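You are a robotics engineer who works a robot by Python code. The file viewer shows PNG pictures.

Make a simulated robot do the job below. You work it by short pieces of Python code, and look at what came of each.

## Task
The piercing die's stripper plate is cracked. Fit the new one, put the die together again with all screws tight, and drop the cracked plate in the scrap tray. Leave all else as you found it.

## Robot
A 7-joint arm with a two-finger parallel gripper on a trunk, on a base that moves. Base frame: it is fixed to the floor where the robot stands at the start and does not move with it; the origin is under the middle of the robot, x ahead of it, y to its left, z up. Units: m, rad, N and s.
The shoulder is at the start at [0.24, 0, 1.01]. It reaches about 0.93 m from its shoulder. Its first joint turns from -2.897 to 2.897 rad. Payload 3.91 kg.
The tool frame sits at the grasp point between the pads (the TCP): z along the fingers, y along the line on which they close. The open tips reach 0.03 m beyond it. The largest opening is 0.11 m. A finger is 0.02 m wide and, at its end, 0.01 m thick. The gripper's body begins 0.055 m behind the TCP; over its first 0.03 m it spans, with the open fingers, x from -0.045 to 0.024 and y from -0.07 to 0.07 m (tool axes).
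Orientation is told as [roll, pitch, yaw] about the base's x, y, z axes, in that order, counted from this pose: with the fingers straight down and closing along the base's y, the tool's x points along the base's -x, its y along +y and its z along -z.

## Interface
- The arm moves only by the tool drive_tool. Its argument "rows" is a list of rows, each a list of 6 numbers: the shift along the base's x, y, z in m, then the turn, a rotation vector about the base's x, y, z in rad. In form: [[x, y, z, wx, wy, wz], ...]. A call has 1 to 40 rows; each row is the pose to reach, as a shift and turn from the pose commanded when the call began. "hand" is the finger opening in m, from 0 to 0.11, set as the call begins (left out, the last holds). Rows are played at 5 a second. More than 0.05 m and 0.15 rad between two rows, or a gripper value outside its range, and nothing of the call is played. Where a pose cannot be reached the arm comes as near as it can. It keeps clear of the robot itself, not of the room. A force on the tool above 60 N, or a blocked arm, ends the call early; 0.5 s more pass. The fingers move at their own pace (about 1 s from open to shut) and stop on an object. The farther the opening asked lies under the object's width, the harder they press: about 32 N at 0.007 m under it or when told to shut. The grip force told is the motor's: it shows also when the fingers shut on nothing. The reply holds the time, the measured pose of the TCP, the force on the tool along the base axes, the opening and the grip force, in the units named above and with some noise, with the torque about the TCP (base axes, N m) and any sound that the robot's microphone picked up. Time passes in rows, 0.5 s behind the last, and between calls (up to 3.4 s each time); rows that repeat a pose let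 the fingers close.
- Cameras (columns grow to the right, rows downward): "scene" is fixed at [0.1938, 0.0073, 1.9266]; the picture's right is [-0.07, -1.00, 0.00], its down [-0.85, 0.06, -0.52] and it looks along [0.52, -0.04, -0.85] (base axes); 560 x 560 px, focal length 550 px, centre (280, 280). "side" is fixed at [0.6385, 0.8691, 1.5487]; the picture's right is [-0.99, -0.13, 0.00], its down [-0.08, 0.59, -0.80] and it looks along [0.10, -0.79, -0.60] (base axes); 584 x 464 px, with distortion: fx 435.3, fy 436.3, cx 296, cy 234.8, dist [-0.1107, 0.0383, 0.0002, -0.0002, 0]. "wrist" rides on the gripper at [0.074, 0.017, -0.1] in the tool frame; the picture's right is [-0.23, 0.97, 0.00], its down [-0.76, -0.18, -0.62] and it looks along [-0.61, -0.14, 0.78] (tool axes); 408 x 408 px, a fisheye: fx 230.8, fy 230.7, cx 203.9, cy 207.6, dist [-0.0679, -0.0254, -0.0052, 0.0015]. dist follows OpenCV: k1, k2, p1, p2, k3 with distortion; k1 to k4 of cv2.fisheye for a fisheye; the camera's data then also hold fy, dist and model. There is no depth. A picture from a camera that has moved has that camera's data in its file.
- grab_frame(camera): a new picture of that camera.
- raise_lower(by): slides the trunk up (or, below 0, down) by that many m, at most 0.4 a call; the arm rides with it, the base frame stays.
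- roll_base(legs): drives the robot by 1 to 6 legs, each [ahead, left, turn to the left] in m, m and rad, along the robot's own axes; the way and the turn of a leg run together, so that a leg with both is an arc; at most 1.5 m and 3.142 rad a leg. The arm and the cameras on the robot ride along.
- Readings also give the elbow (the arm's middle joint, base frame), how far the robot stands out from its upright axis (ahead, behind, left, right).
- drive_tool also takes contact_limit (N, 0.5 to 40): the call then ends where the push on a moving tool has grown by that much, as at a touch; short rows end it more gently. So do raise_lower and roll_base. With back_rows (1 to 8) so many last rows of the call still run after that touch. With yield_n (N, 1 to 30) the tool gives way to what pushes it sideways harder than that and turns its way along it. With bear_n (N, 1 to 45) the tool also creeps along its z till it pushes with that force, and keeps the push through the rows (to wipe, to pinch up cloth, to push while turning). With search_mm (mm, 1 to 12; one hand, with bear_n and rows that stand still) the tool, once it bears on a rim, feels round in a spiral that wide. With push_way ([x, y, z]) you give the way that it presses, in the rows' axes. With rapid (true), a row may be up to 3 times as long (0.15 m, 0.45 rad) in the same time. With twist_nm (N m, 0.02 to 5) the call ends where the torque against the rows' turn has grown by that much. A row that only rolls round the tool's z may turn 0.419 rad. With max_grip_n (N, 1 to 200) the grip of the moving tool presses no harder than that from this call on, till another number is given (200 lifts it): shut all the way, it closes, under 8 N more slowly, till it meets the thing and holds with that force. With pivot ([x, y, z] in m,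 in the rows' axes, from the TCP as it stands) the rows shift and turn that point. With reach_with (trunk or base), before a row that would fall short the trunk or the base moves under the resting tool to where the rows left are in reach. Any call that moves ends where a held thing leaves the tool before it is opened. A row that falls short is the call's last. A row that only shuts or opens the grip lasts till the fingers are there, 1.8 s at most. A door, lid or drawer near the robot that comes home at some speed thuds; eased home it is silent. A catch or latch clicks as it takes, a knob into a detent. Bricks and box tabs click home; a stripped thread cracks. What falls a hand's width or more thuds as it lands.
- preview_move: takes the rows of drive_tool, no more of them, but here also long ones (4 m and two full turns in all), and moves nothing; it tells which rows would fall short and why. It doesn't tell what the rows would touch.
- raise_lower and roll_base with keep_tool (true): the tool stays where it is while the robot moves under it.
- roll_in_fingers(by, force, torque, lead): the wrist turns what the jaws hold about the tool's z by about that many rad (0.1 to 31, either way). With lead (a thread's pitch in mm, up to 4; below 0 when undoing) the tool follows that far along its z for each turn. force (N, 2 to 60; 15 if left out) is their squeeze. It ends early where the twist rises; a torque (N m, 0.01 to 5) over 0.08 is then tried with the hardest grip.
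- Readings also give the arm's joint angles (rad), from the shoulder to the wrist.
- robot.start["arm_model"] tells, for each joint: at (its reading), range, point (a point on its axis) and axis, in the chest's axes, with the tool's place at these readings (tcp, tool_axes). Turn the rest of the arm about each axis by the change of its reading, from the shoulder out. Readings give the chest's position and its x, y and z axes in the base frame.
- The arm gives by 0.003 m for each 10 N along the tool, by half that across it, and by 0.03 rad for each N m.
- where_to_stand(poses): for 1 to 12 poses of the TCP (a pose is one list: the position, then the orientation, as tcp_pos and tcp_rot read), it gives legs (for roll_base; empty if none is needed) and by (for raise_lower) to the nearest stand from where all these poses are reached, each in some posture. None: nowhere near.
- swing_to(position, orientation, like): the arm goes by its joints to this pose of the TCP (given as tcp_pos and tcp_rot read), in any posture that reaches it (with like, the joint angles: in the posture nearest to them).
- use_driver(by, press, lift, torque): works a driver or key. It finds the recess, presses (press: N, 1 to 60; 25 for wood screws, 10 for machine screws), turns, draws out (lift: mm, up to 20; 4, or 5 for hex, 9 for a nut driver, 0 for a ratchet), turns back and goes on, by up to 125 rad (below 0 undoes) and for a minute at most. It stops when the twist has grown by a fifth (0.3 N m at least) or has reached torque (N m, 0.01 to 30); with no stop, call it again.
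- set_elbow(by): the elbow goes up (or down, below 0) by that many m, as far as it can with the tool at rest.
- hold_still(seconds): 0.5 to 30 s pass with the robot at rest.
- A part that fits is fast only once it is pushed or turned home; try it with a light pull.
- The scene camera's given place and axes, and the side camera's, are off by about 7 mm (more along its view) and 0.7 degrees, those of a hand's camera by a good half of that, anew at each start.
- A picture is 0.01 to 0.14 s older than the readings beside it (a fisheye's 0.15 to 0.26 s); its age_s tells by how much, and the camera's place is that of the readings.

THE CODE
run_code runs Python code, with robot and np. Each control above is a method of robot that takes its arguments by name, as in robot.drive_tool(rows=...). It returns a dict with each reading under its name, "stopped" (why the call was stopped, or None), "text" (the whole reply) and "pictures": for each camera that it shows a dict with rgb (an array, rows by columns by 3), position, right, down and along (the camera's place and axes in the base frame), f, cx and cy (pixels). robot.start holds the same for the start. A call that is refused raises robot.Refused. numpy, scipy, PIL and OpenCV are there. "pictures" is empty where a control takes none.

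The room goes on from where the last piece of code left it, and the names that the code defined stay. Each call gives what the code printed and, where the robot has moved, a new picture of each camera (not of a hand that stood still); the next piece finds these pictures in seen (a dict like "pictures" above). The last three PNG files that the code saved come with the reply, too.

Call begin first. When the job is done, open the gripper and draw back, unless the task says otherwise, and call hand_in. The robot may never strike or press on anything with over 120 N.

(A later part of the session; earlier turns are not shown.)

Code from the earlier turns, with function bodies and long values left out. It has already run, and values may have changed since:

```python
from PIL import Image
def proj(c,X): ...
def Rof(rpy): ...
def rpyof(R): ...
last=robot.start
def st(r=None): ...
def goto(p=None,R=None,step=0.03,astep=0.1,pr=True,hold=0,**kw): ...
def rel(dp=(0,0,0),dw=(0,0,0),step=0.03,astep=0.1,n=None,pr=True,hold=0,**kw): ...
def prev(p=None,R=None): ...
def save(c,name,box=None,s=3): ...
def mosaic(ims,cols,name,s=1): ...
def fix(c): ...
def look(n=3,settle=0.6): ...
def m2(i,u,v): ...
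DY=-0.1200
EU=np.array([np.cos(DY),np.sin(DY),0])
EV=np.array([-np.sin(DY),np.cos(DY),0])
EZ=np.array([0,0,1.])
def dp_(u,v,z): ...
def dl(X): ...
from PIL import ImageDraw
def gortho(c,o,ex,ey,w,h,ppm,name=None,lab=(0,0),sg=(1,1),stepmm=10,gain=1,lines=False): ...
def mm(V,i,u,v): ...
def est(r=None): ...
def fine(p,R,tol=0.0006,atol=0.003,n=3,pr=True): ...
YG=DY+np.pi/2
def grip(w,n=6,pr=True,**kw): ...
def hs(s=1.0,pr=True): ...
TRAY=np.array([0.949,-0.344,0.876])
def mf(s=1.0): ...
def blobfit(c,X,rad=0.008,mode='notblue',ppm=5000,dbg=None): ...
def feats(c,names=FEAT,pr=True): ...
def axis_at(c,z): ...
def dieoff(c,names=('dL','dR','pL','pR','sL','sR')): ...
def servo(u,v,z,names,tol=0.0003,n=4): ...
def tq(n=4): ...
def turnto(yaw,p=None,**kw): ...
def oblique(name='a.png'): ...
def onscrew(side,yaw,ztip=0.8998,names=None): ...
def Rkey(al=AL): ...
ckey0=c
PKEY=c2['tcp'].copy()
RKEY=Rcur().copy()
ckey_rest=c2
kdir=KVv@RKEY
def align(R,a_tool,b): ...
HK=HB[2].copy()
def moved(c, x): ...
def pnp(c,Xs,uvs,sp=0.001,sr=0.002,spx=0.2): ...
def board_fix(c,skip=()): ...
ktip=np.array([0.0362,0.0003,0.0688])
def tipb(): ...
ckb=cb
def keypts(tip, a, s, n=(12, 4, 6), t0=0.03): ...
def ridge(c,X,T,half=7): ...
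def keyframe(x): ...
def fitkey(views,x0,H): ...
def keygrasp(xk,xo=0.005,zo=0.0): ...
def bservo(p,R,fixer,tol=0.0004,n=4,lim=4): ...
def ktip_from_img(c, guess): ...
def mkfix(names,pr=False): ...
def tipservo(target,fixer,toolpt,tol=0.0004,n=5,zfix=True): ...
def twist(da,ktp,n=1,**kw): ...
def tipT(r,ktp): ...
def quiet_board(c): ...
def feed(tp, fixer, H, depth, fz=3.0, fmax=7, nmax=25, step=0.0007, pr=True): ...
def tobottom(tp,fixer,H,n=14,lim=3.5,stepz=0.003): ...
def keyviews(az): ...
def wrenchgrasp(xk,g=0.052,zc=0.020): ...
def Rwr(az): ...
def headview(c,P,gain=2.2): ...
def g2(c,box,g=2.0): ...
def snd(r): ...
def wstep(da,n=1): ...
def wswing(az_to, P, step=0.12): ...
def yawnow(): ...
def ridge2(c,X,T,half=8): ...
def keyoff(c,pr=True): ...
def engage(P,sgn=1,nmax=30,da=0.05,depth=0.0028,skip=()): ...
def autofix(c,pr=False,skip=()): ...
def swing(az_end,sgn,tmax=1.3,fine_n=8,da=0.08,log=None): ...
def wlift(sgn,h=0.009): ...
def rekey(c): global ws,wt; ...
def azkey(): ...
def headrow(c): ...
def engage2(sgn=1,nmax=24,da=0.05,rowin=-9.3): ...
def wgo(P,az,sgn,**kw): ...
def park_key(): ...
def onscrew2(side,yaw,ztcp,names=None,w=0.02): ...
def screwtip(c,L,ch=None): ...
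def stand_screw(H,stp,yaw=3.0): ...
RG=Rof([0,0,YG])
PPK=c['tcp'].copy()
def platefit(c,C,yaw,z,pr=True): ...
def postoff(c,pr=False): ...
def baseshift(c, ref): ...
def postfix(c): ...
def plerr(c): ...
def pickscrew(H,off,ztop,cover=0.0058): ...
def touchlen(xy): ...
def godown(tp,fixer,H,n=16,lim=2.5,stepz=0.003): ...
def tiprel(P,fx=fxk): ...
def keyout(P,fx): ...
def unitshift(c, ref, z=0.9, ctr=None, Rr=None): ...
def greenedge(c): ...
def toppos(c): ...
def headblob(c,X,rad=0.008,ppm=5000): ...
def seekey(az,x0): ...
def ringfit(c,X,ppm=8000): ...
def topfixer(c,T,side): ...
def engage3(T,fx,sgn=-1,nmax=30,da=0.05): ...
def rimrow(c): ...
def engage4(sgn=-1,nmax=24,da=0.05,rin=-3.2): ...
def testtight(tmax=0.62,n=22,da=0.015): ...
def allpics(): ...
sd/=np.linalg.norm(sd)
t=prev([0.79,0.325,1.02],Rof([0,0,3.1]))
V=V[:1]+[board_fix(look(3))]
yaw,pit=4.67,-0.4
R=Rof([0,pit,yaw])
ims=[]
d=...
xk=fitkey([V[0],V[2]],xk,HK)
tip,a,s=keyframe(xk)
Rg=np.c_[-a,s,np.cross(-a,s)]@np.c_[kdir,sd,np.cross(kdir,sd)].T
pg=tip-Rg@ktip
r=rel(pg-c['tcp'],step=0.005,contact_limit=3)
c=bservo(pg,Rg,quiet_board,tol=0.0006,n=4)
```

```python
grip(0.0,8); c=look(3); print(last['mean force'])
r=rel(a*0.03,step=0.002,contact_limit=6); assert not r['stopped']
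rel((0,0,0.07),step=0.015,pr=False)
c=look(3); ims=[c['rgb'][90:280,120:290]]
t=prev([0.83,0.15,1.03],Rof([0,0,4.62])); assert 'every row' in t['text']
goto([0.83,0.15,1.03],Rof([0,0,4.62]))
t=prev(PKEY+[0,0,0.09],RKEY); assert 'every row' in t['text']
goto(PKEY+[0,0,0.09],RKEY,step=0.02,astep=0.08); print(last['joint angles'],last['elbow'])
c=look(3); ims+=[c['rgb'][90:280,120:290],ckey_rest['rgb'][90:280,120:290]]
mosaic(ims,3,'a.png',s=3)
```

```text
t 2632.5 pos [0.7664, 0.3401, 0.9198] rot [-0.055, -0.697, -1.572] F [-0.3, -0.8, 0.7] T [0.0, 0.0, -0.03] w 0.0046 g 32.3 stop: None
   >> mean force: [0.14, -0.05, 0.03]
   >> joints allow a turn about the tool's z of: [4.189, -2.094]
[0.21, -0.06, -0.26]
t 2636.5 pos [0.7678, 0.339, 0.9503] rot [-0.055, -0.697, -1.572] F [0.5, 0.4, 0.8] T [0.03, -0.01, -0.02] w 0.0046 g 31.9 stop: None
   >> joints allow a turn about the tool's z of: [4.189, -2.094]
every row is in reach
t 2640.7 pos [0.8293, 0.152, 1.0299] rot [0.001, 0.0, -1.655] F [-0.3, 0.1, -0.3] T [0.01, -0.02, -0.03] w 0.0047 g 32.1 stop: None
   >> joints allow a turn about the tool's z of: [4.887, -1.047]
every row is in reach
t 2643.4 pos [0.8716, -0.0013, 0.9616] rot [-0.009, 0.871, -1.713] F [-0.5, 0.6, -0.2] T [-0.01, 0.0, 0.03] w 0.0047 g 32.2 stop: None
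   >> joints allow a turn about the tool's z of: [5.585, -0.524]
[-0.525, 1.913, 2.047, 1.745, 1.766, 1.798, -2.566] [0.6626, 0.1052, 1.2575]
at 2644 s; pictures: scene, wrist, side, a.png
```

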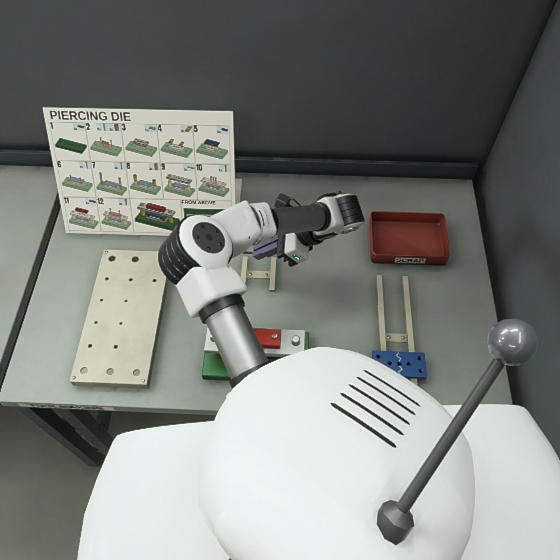

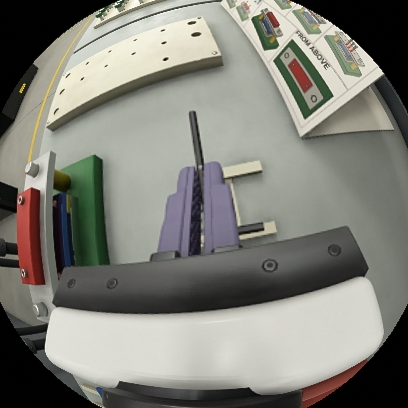

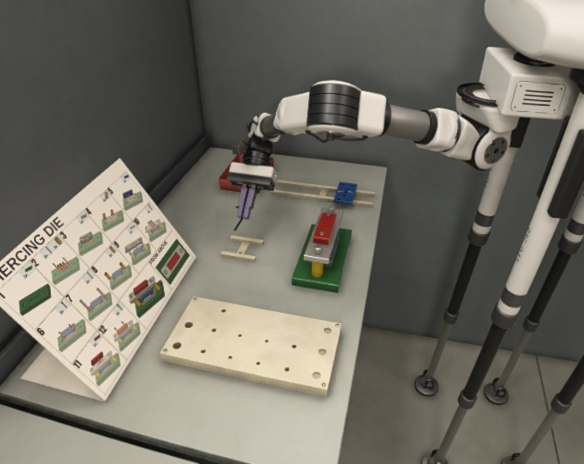

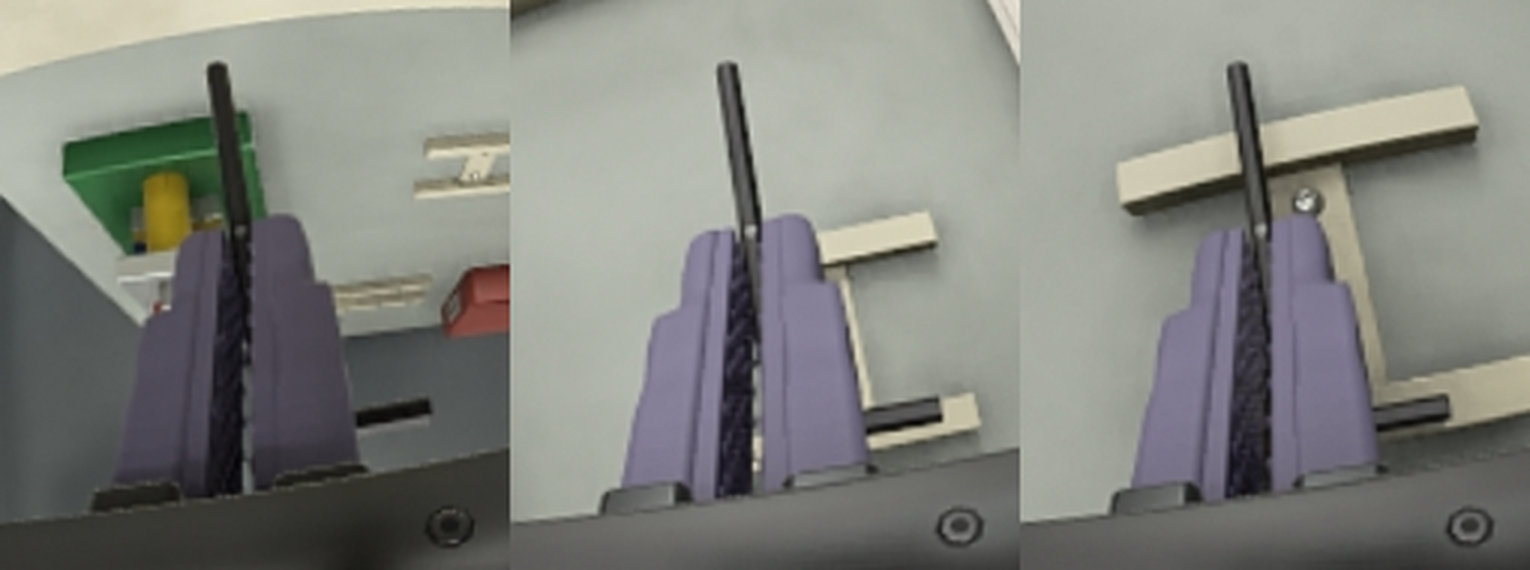

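```python
goto(PKEY+[0,0,0.015],RKEY,step=0.01,contact_limit=3,pr=False)
fine(PKEY+[0,0,0.008],RKEY,tol=0.0008,atol=0.006)
r=rel((0,0,-0.011),step=0.001,contact_limit=1.5)
c=look(3); print(c['tcp']-PKEY,last['mean force'])
mosaic([q['rgb'][90:280,120:310] for q in (c,ckey_rest,ckey0)],3,'a.png',s=3)
```

```text
fine err [-0.0438 -0.1057 -0.0235] [ 0.0008 -0.0014  0.0015]
t 2652.8 pos [0.8704, -0.0002, 0.871] rot [-0.009, 0.869, -1.714] F [0.0, -0.2, -0.2] T [-0.01, 0.02, -0.02] w 0.0047 g 32.0 stop: stopped in row 11: the force on the tool changed by as much as was asked; the commanded pose now lies on the row's line, as far along as the tool got
   >> joints allow a turn about the tool's z of: [5.585, -0.524]
   >> stopped in row 11: the force on the tool changed by as much as was asked; the commanded pose now lies on the row's line, as far along as the tool got
[ 0.0004 -0.0015  0.0005] [0.0, -0.09, -0.11]
at 2653 s; pictures: scene, wrist, side, a.png
```

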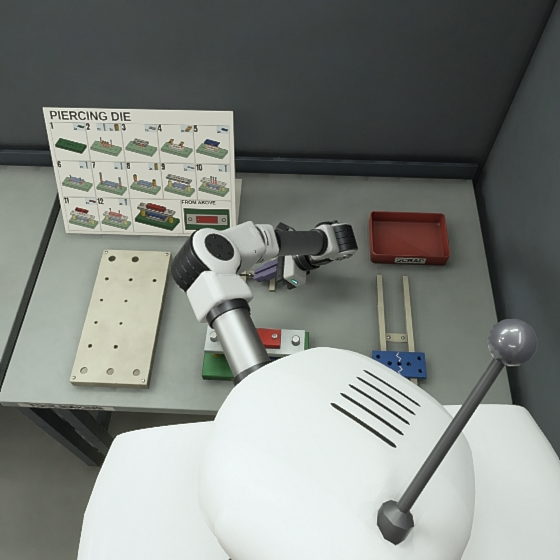

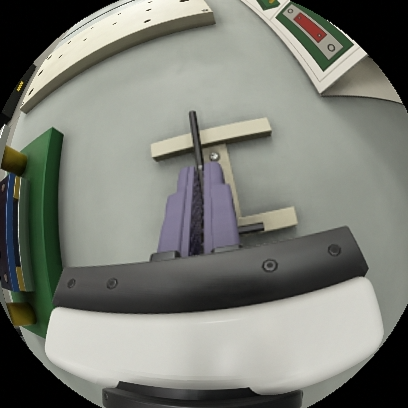

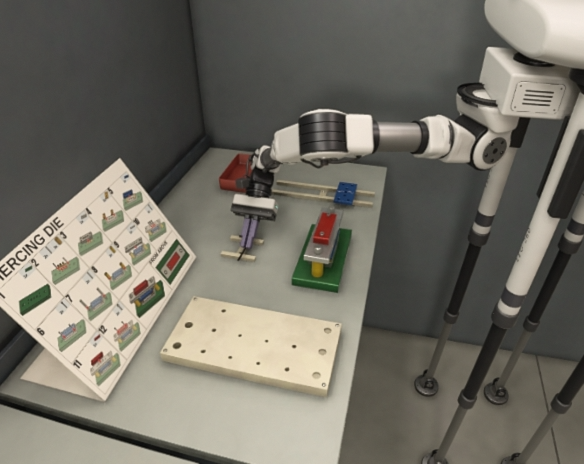

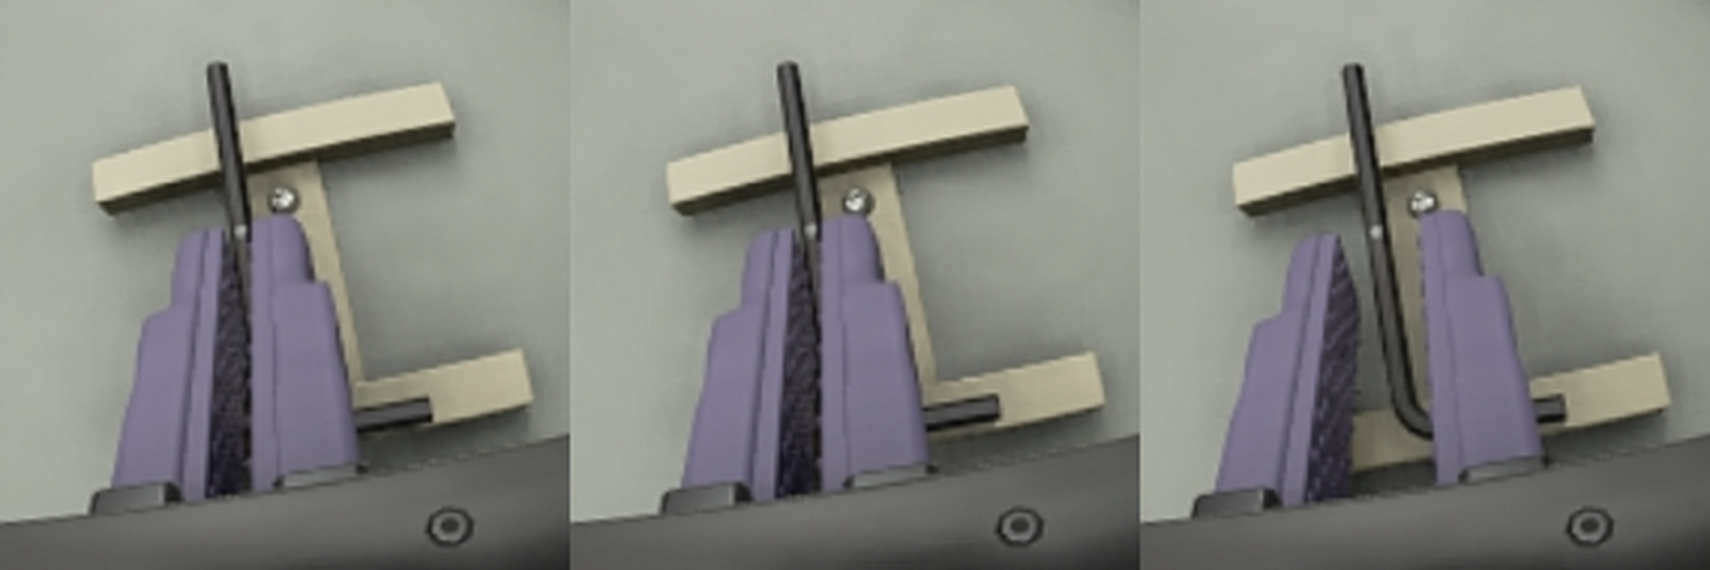

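```python
grip(0.018,5,pr=False)
r=rel((0,0,0.03),step=0.004,contact_limit=3); c=look(3); save(c,'a.png',s=2); assert not r['stopped']
rel((0,0,0.08),step=0.02,pr=False)
r=goto([0.84,-0.02,1.05],Rof([0,0,4.55]),astep=0.1); assert 'short' not in r['text']
turnto(2.8,[0.8,-0.12,1.06],hand=0.075)
turnto(YG,[PPK[0],PPK[1],1.03]); st()
goto([PPK[0],PPK[1],0.93],RG,step=0.015,contact_limit=4)
c=look(3); C,yw,sc=platefit(c,PPK,DY,PPK[2]-0.0216); print(PPK)
```

```text
t 2657.0 pos [0.869, -0.0001, 0.8996] rot [-0.009, 0.869, -1.705] F [0.4, -0.2, -0.2] T [0.01, -0.01, 0.01] w 0.0174 g 0.1 stop: None
   >> joints allow a turn about the tool's z of: [5.585, -0.349]
t 2661.1 pos [0.8418, -0.0207, 1.0513] rot [0.004, 0.007, -1.736] F [0.3, 0.1, -0.1] T [0.04, -0.03, -0.01] w 0.0174 g 0.1 stop: None
   >> joints allow a turn about the tool's z of: [5.236, -0.873]
t 2666.7 pos [0.6282, -0.2644, 1.0309] rot [0.001, 0.001, 1.455] F [0.8, 0.9, -1.0] T [-0.01, -0.03, -0.04] w 0.0747 g 0.0 stop: None
   >> joints allow a turn about the tool's z of: [3.142, -2.967]
t 2671.3 pos [0.6297, -0.2667, 0.9281] rot [0.003, 0.001, 1.448] F [0.1, 0.0, -0.7] T [0.0, -0.01, 0.01] w 0.0747 g 0.2 stop: None
   >> joints allow a turn about the tool's z of: [3.142, -2.793]
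C [ 0.6286 -0.265 ] yaw -0.1191 scale 0.9956 res [-0.  -0.  -0.1 -0.   0.  -0.   0.1 -0.  -0.   0.1  0.1  0.1 -0.1 -0.1] d [ 8.8  8.6  8.9  8.6  9.3 10.   9.2]
[ 0.6289 -0.2658  0.884 ]
at 2672 s; pictures: scene, wrist, side, a.png
```

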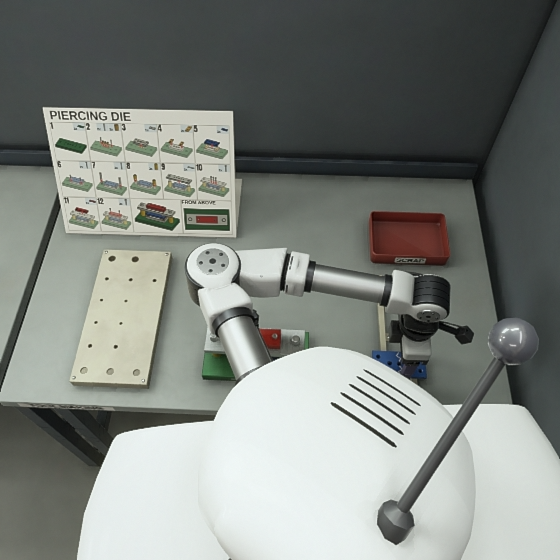

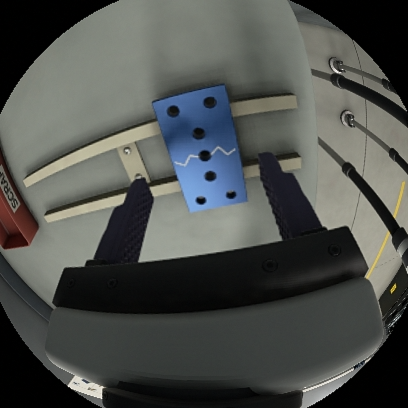

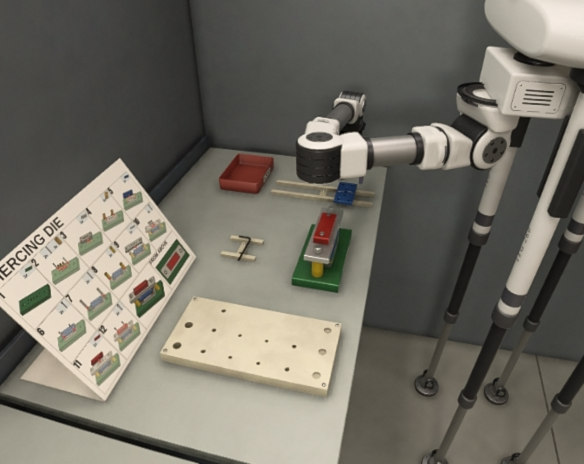

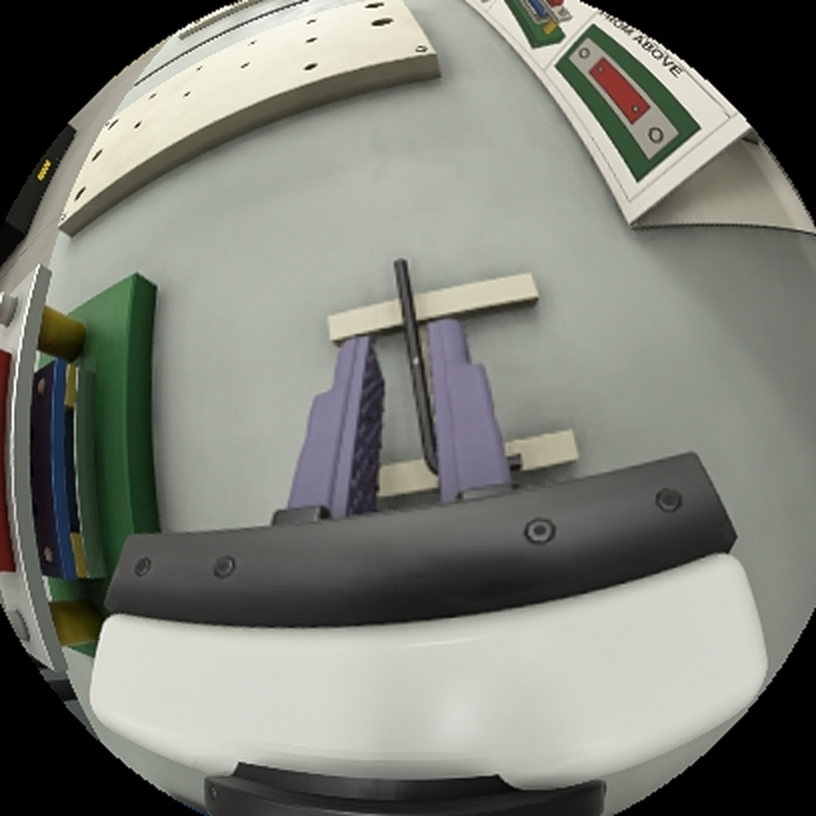

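```python
r=goto(np.r_[C,PPK[2]],RG,step=0.005,contact_limit=4,hand=0.07); assert not r['stopped']
grip(0.0,8)
rel((0,0,0.02),step=0.003,contact_limit=10); print(mf(0.6))
rel((0,0,0.07),step=0.015,pr=False)
t=prev([TRAY[0],TRAY[1],0.97],RG); prev([TRAY[0],TRAY[1],0.875],RG); assert 'every row' in t['text']
goto([TRAY[0],TRAY[1],0.97],RG,step=0.02)
c=look(3)
gortho(c,np.r_[TRAY[:2],0.88],-EV,-EU,0.26,0.2,4000,'a.png',stepmm=20,gain=1.5)
```

```text
t 2674.1 pos [0.6291, -0.2659, 0.885] rot [0.001, 0.0, 1.455] F [-1.2, 0.4, -0.1] T [-0.01, 0.0, 0.01] w 0.0696 g 0.0 stop: None
   >> joints allow a turn about the tool's z of: [3.142, -2.967]
t 2676.5 pos [0.6311, -0.2655, 0.884] rot [0.003, -0.002, 1.455] F [0.0, 0.3, -0.4] T [-0.13, -0.06, -0.01] w 0.0556 g 32.2 stop: None
   >> mean force: [0.14, 0.11, 0.24]
   >> joints allow a turn about the tool's z of: [3.142, -2.967]
t 2678.3 pos [0.6289, -0.2642, 0.9047] rot [0.003, -0.002, 1.455] F [-1.8, 0.7, -3.9] T [0.0, -0.01, 0.01] w 0.0556 g 32.4 stop: None
   >> joints allow a turn about the tool's z of: [3.142, -2.793]
[-0.2  -0.13 -4.25]
every row is in reach
every row is in reach
t 2684.3 pos [0.9492, -0.3443, 0.9719] rot [-0.004, -0.002, 1.447] F [0.6, -0.6, -4.3] T [-0.03, -0.01, 0.02] w 0.0556 g 32.3 stop: None
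   >> joints allow a turn about the tool's z of: [2.269, -3.665]
at 2685 s; pictures: scene, wrist, side, a.png
```

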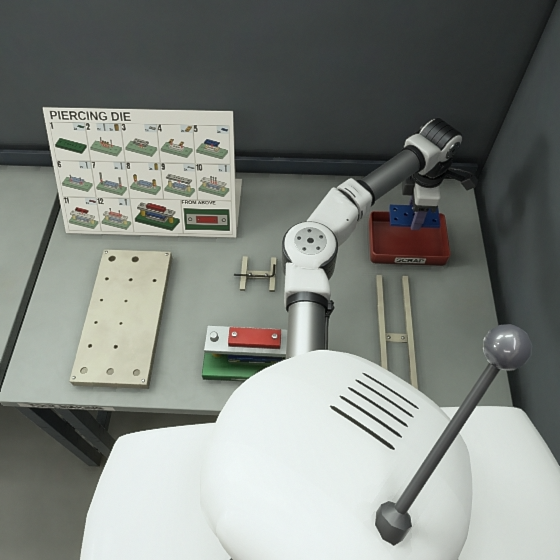

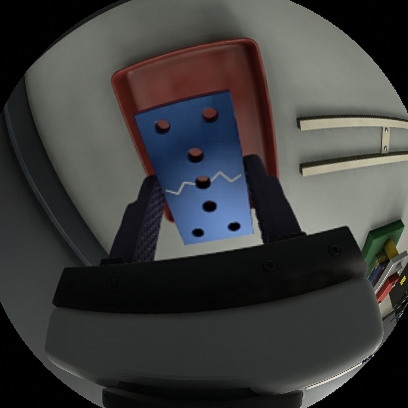

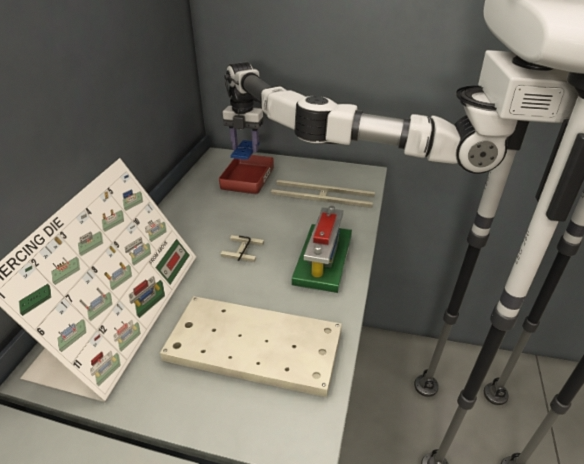

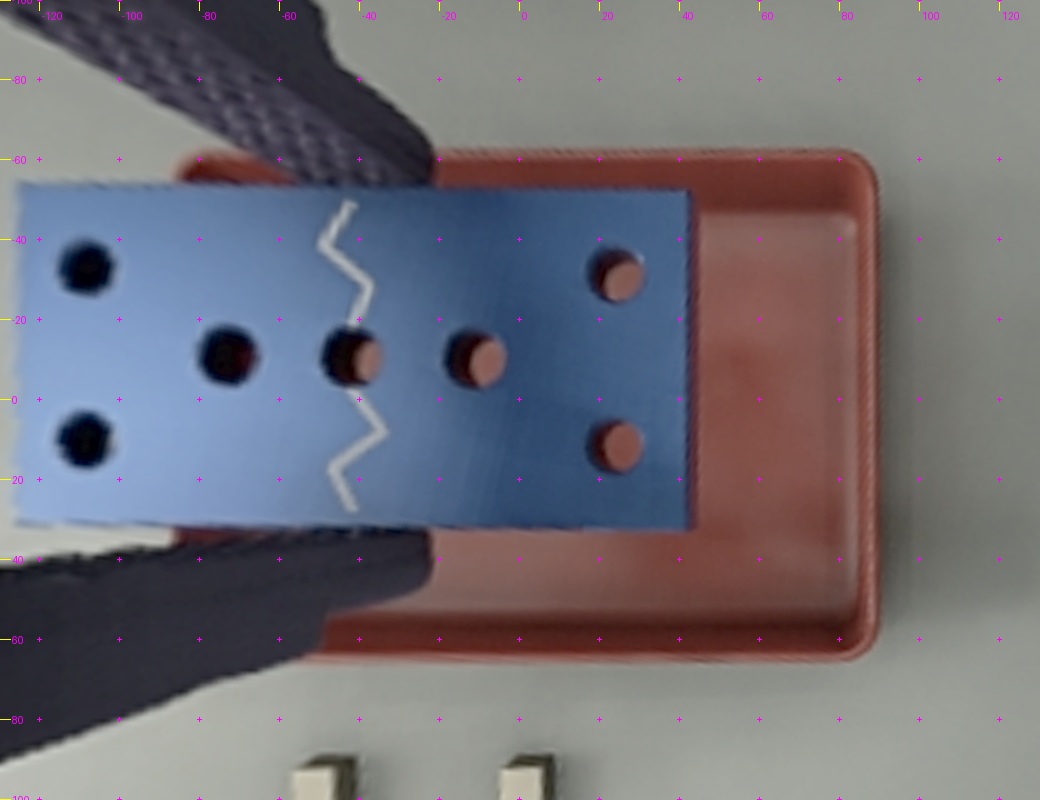

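```python
p=np.r_[TRAY[:2],0]-EU*0.0015
r=goto([p[0],p[1],0.888],RG,step=0.008,contact_limit=3); assert not r['stopped']
r=rel((0,0,-0.02),step=0.0015,contact_limit=3); print(mf(0.6))
grip(0.066,5)
r=rel((0,0,0.06),step=0.008,contact_limit=4)
rel((0,0,0.08),step=0.02,pr=False)
c=look(3); save(c,'a.png',s=2)
```

```text
t 2688.8 pos [0.9481, -0.3433, 0.8881] rot [-0.001, -0.001, 1.455] F [-0.3, 0.3, -4.1] T [0.02, -0.01, 0.02] w 0.0556 g 31.6 stop: None
   >> joints allow a turn about the tool's z of: [2.269, -3.665]
t 2691.3 pos [0.9482, -0.344, 0.8771] rot [-0.001, -0.001, 1.457] F [0.2, -0.2, -4.8] T [-0.01, 0.01, -0.03] w 0.0556 g 32.2 stop: stopped in row 10: the force on the tool changed by as much as was asked; the commanded pose now lies on the row's line, as far along as the tool got
   >> joints allow a turn about the tool's z of: [2.269, -3.665]
   >> stopped in row 10: the force on the tool changed by as much as was asked; the commanded pose now lies on the row's line, as far along as the tool got
[ 0.07  0.31 -4.47]
t 2693.2 pos [0.9483, -0.344, 0.8772] rot [-0.001, -0.001, 1.455] F [-0.2, -0.2, 0.3] T [0.0, 0.01, 0.02] w 0.0659 g 0.0 stop: None
   >> mean force: [0.04, 0.14, -0.7]
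   >> joints allow a turn about the tool's z of: [2.269, -3.665]
t 2696.0 pos [0.9486, -0.343, 0.9374] rot [-0.001, -0.001, 1.455] F [-0.1, 0.0, -0.4] T [0.02, -0.02, -0.03] w 0.0659 g 0.1 stop: None
   >> joints allow a turn about the tool's z of: [2.269, -3.665]
at 2698 s; pictures: scene, wrist, side, a.png
```

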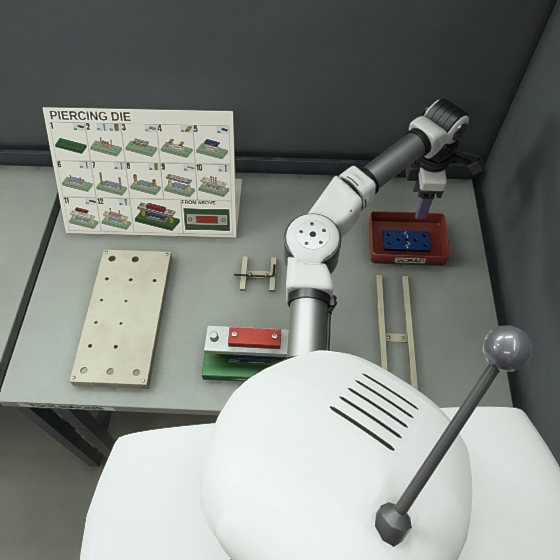

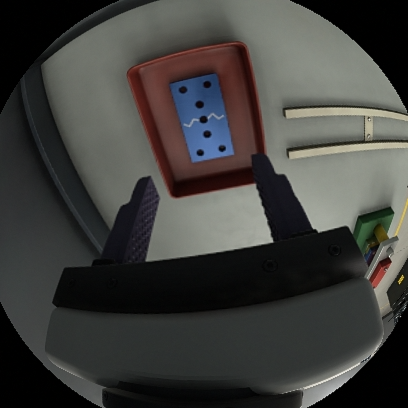

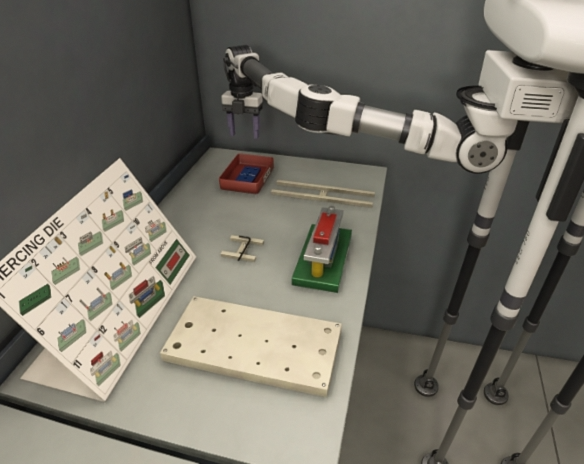

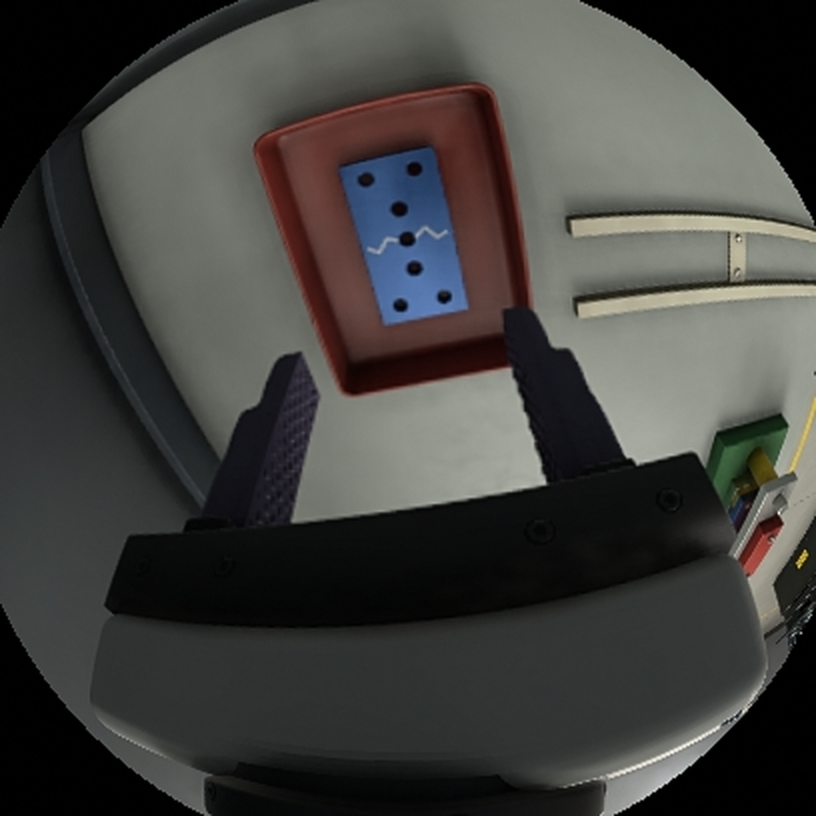

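```python
goto([0.82,-0.15,1.08],[0,0,2.1],pr=False,hand=0.11)
turnto(DY+np.pi,dp_(0.04,0,1.07))
goto(dp_(0.095,0,0.975),Rof([0,-0.8,DY+np.pi]),pr=False); c3=look(6)
gortho(c3,dp_(0,0,0.91),EV,-EZ,0.24,0.11,6000,'a.png',lab=(0,0.91),sg=(1,-1),gain=1.6,stepmm=10)
goto(dp_(0.06,0,1.08),[0,0,DY+np.pi],pr=False)
goto([0.68,0.36,1.15],[0,0,3.0]); hs(2.0)
s0=robot.start['pictures']; 
s1=robot.grab_frame(camera='side')['pictures']['side']
mosaic([s0['side']['rgb'][120:420,0:420],s1['rgb'][120:420,0:420]],2,'b.png',s=2)
```

```text
t 2710.0 pos [0.6811, 0.3618, 1.1499] rot [0.006, -0.006, 3.001] F [0.7, 0.4, 1.1] T [-0.01, 0.03, -0.03] w 0.1097 g 0.0 stop: None
   >> joints allow a turn about the tool's z of: [2.793, -0.873]
t 2712.0 pos [0.6808, 0.3617, 1.1494] rot [0.004, -0.006, 3.001] F [-1.1, -0.9, -0.4] T [0.01, -0.03, 0.01] w 0.1097 g 0.0 stop: None
   >> mean force: [-0.02, 0.07, 0.05]
at 2712 s; pictures: scene, wrist, side, a.png, b.png
```

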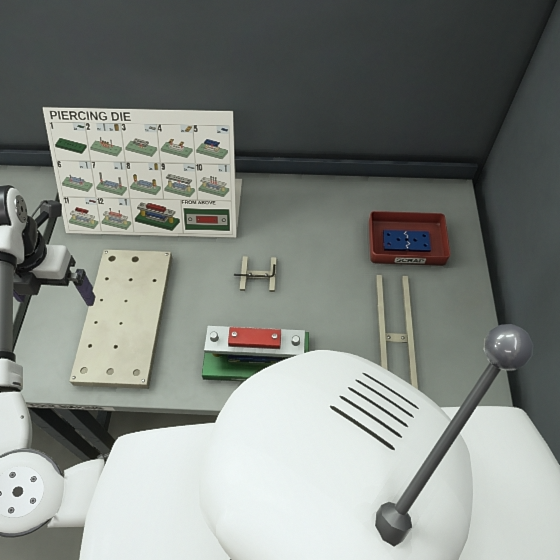

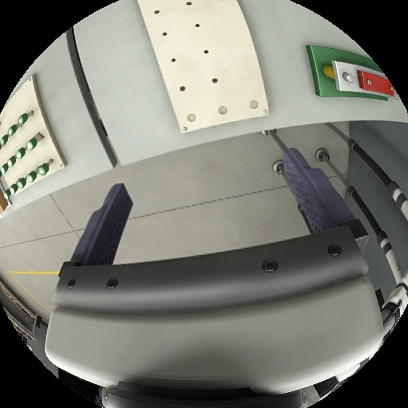

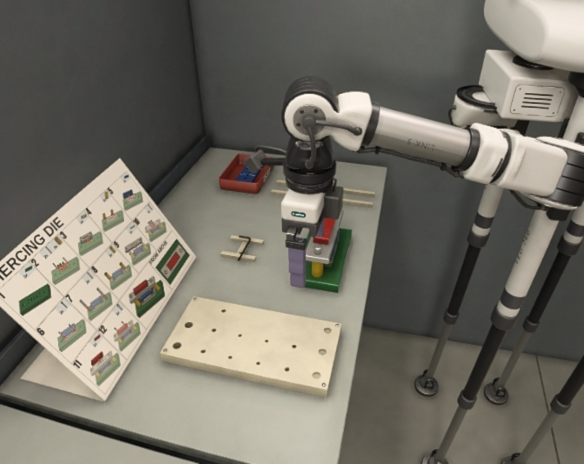

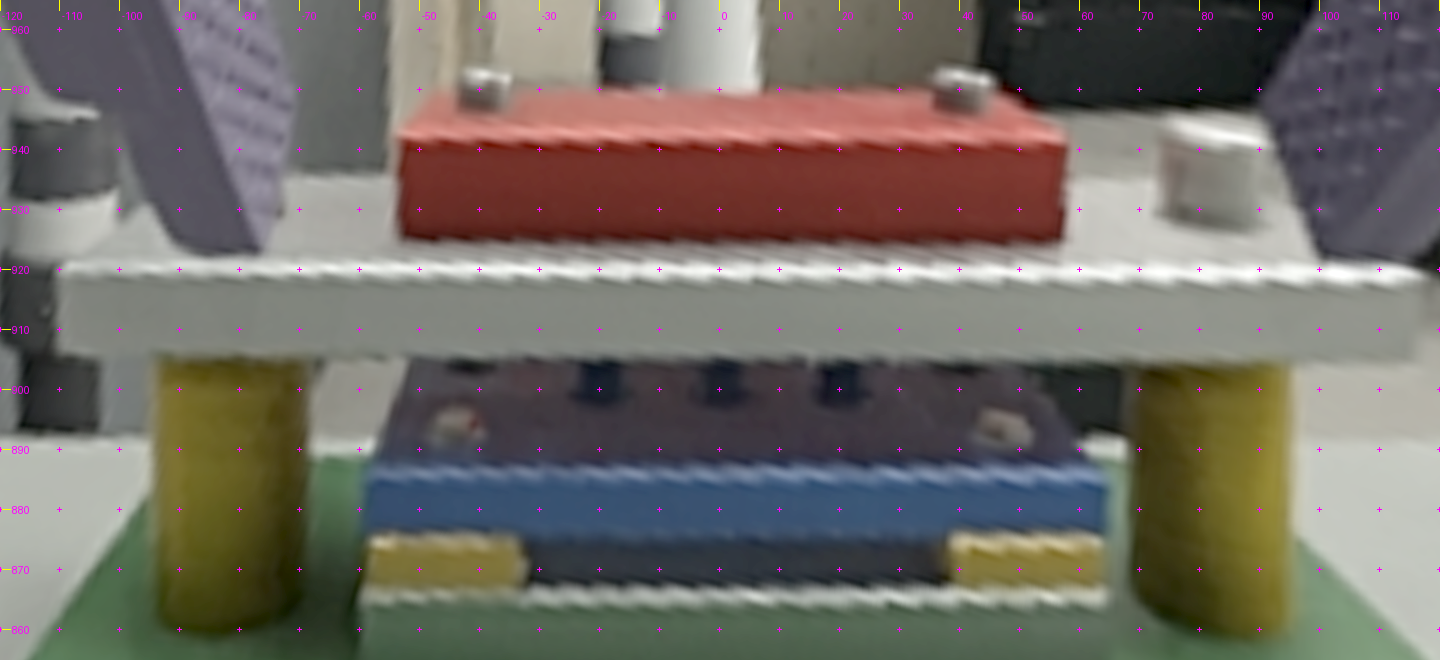

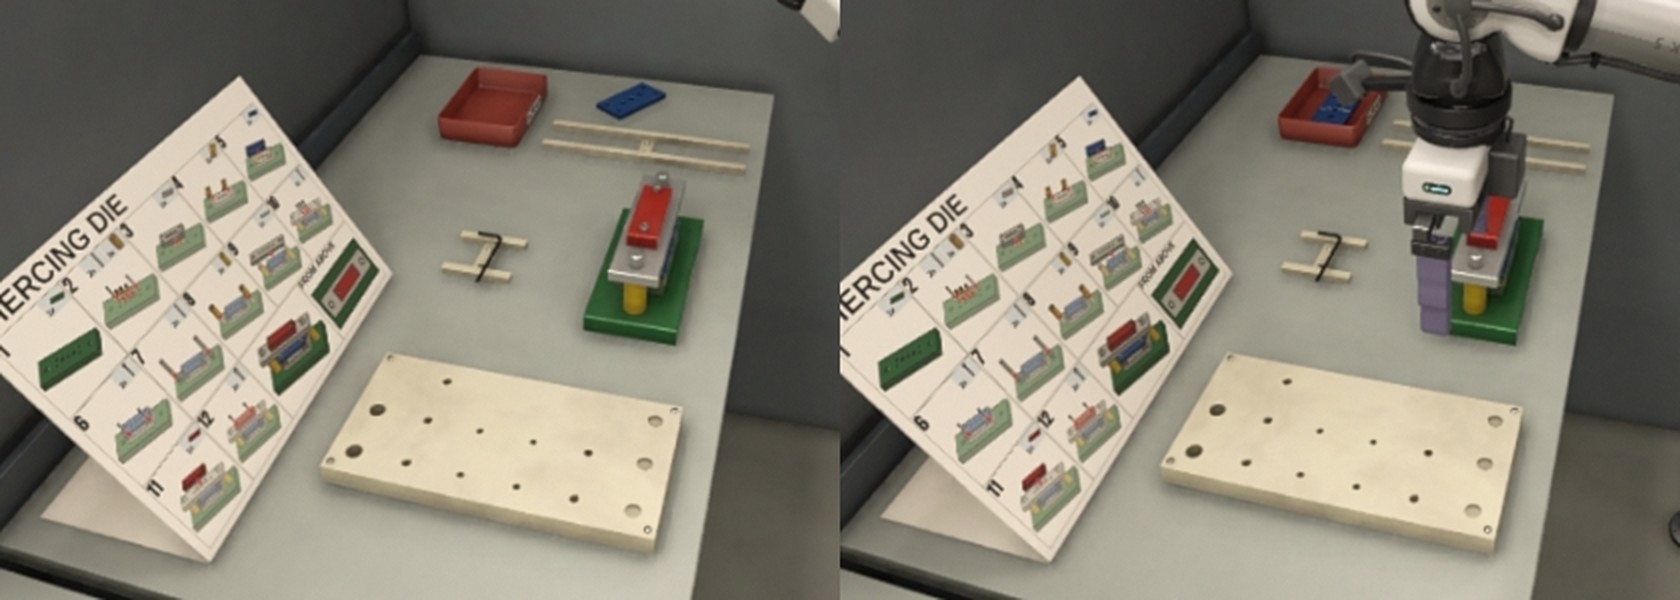

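Request:
hand_in()

```text
Handed in.
```

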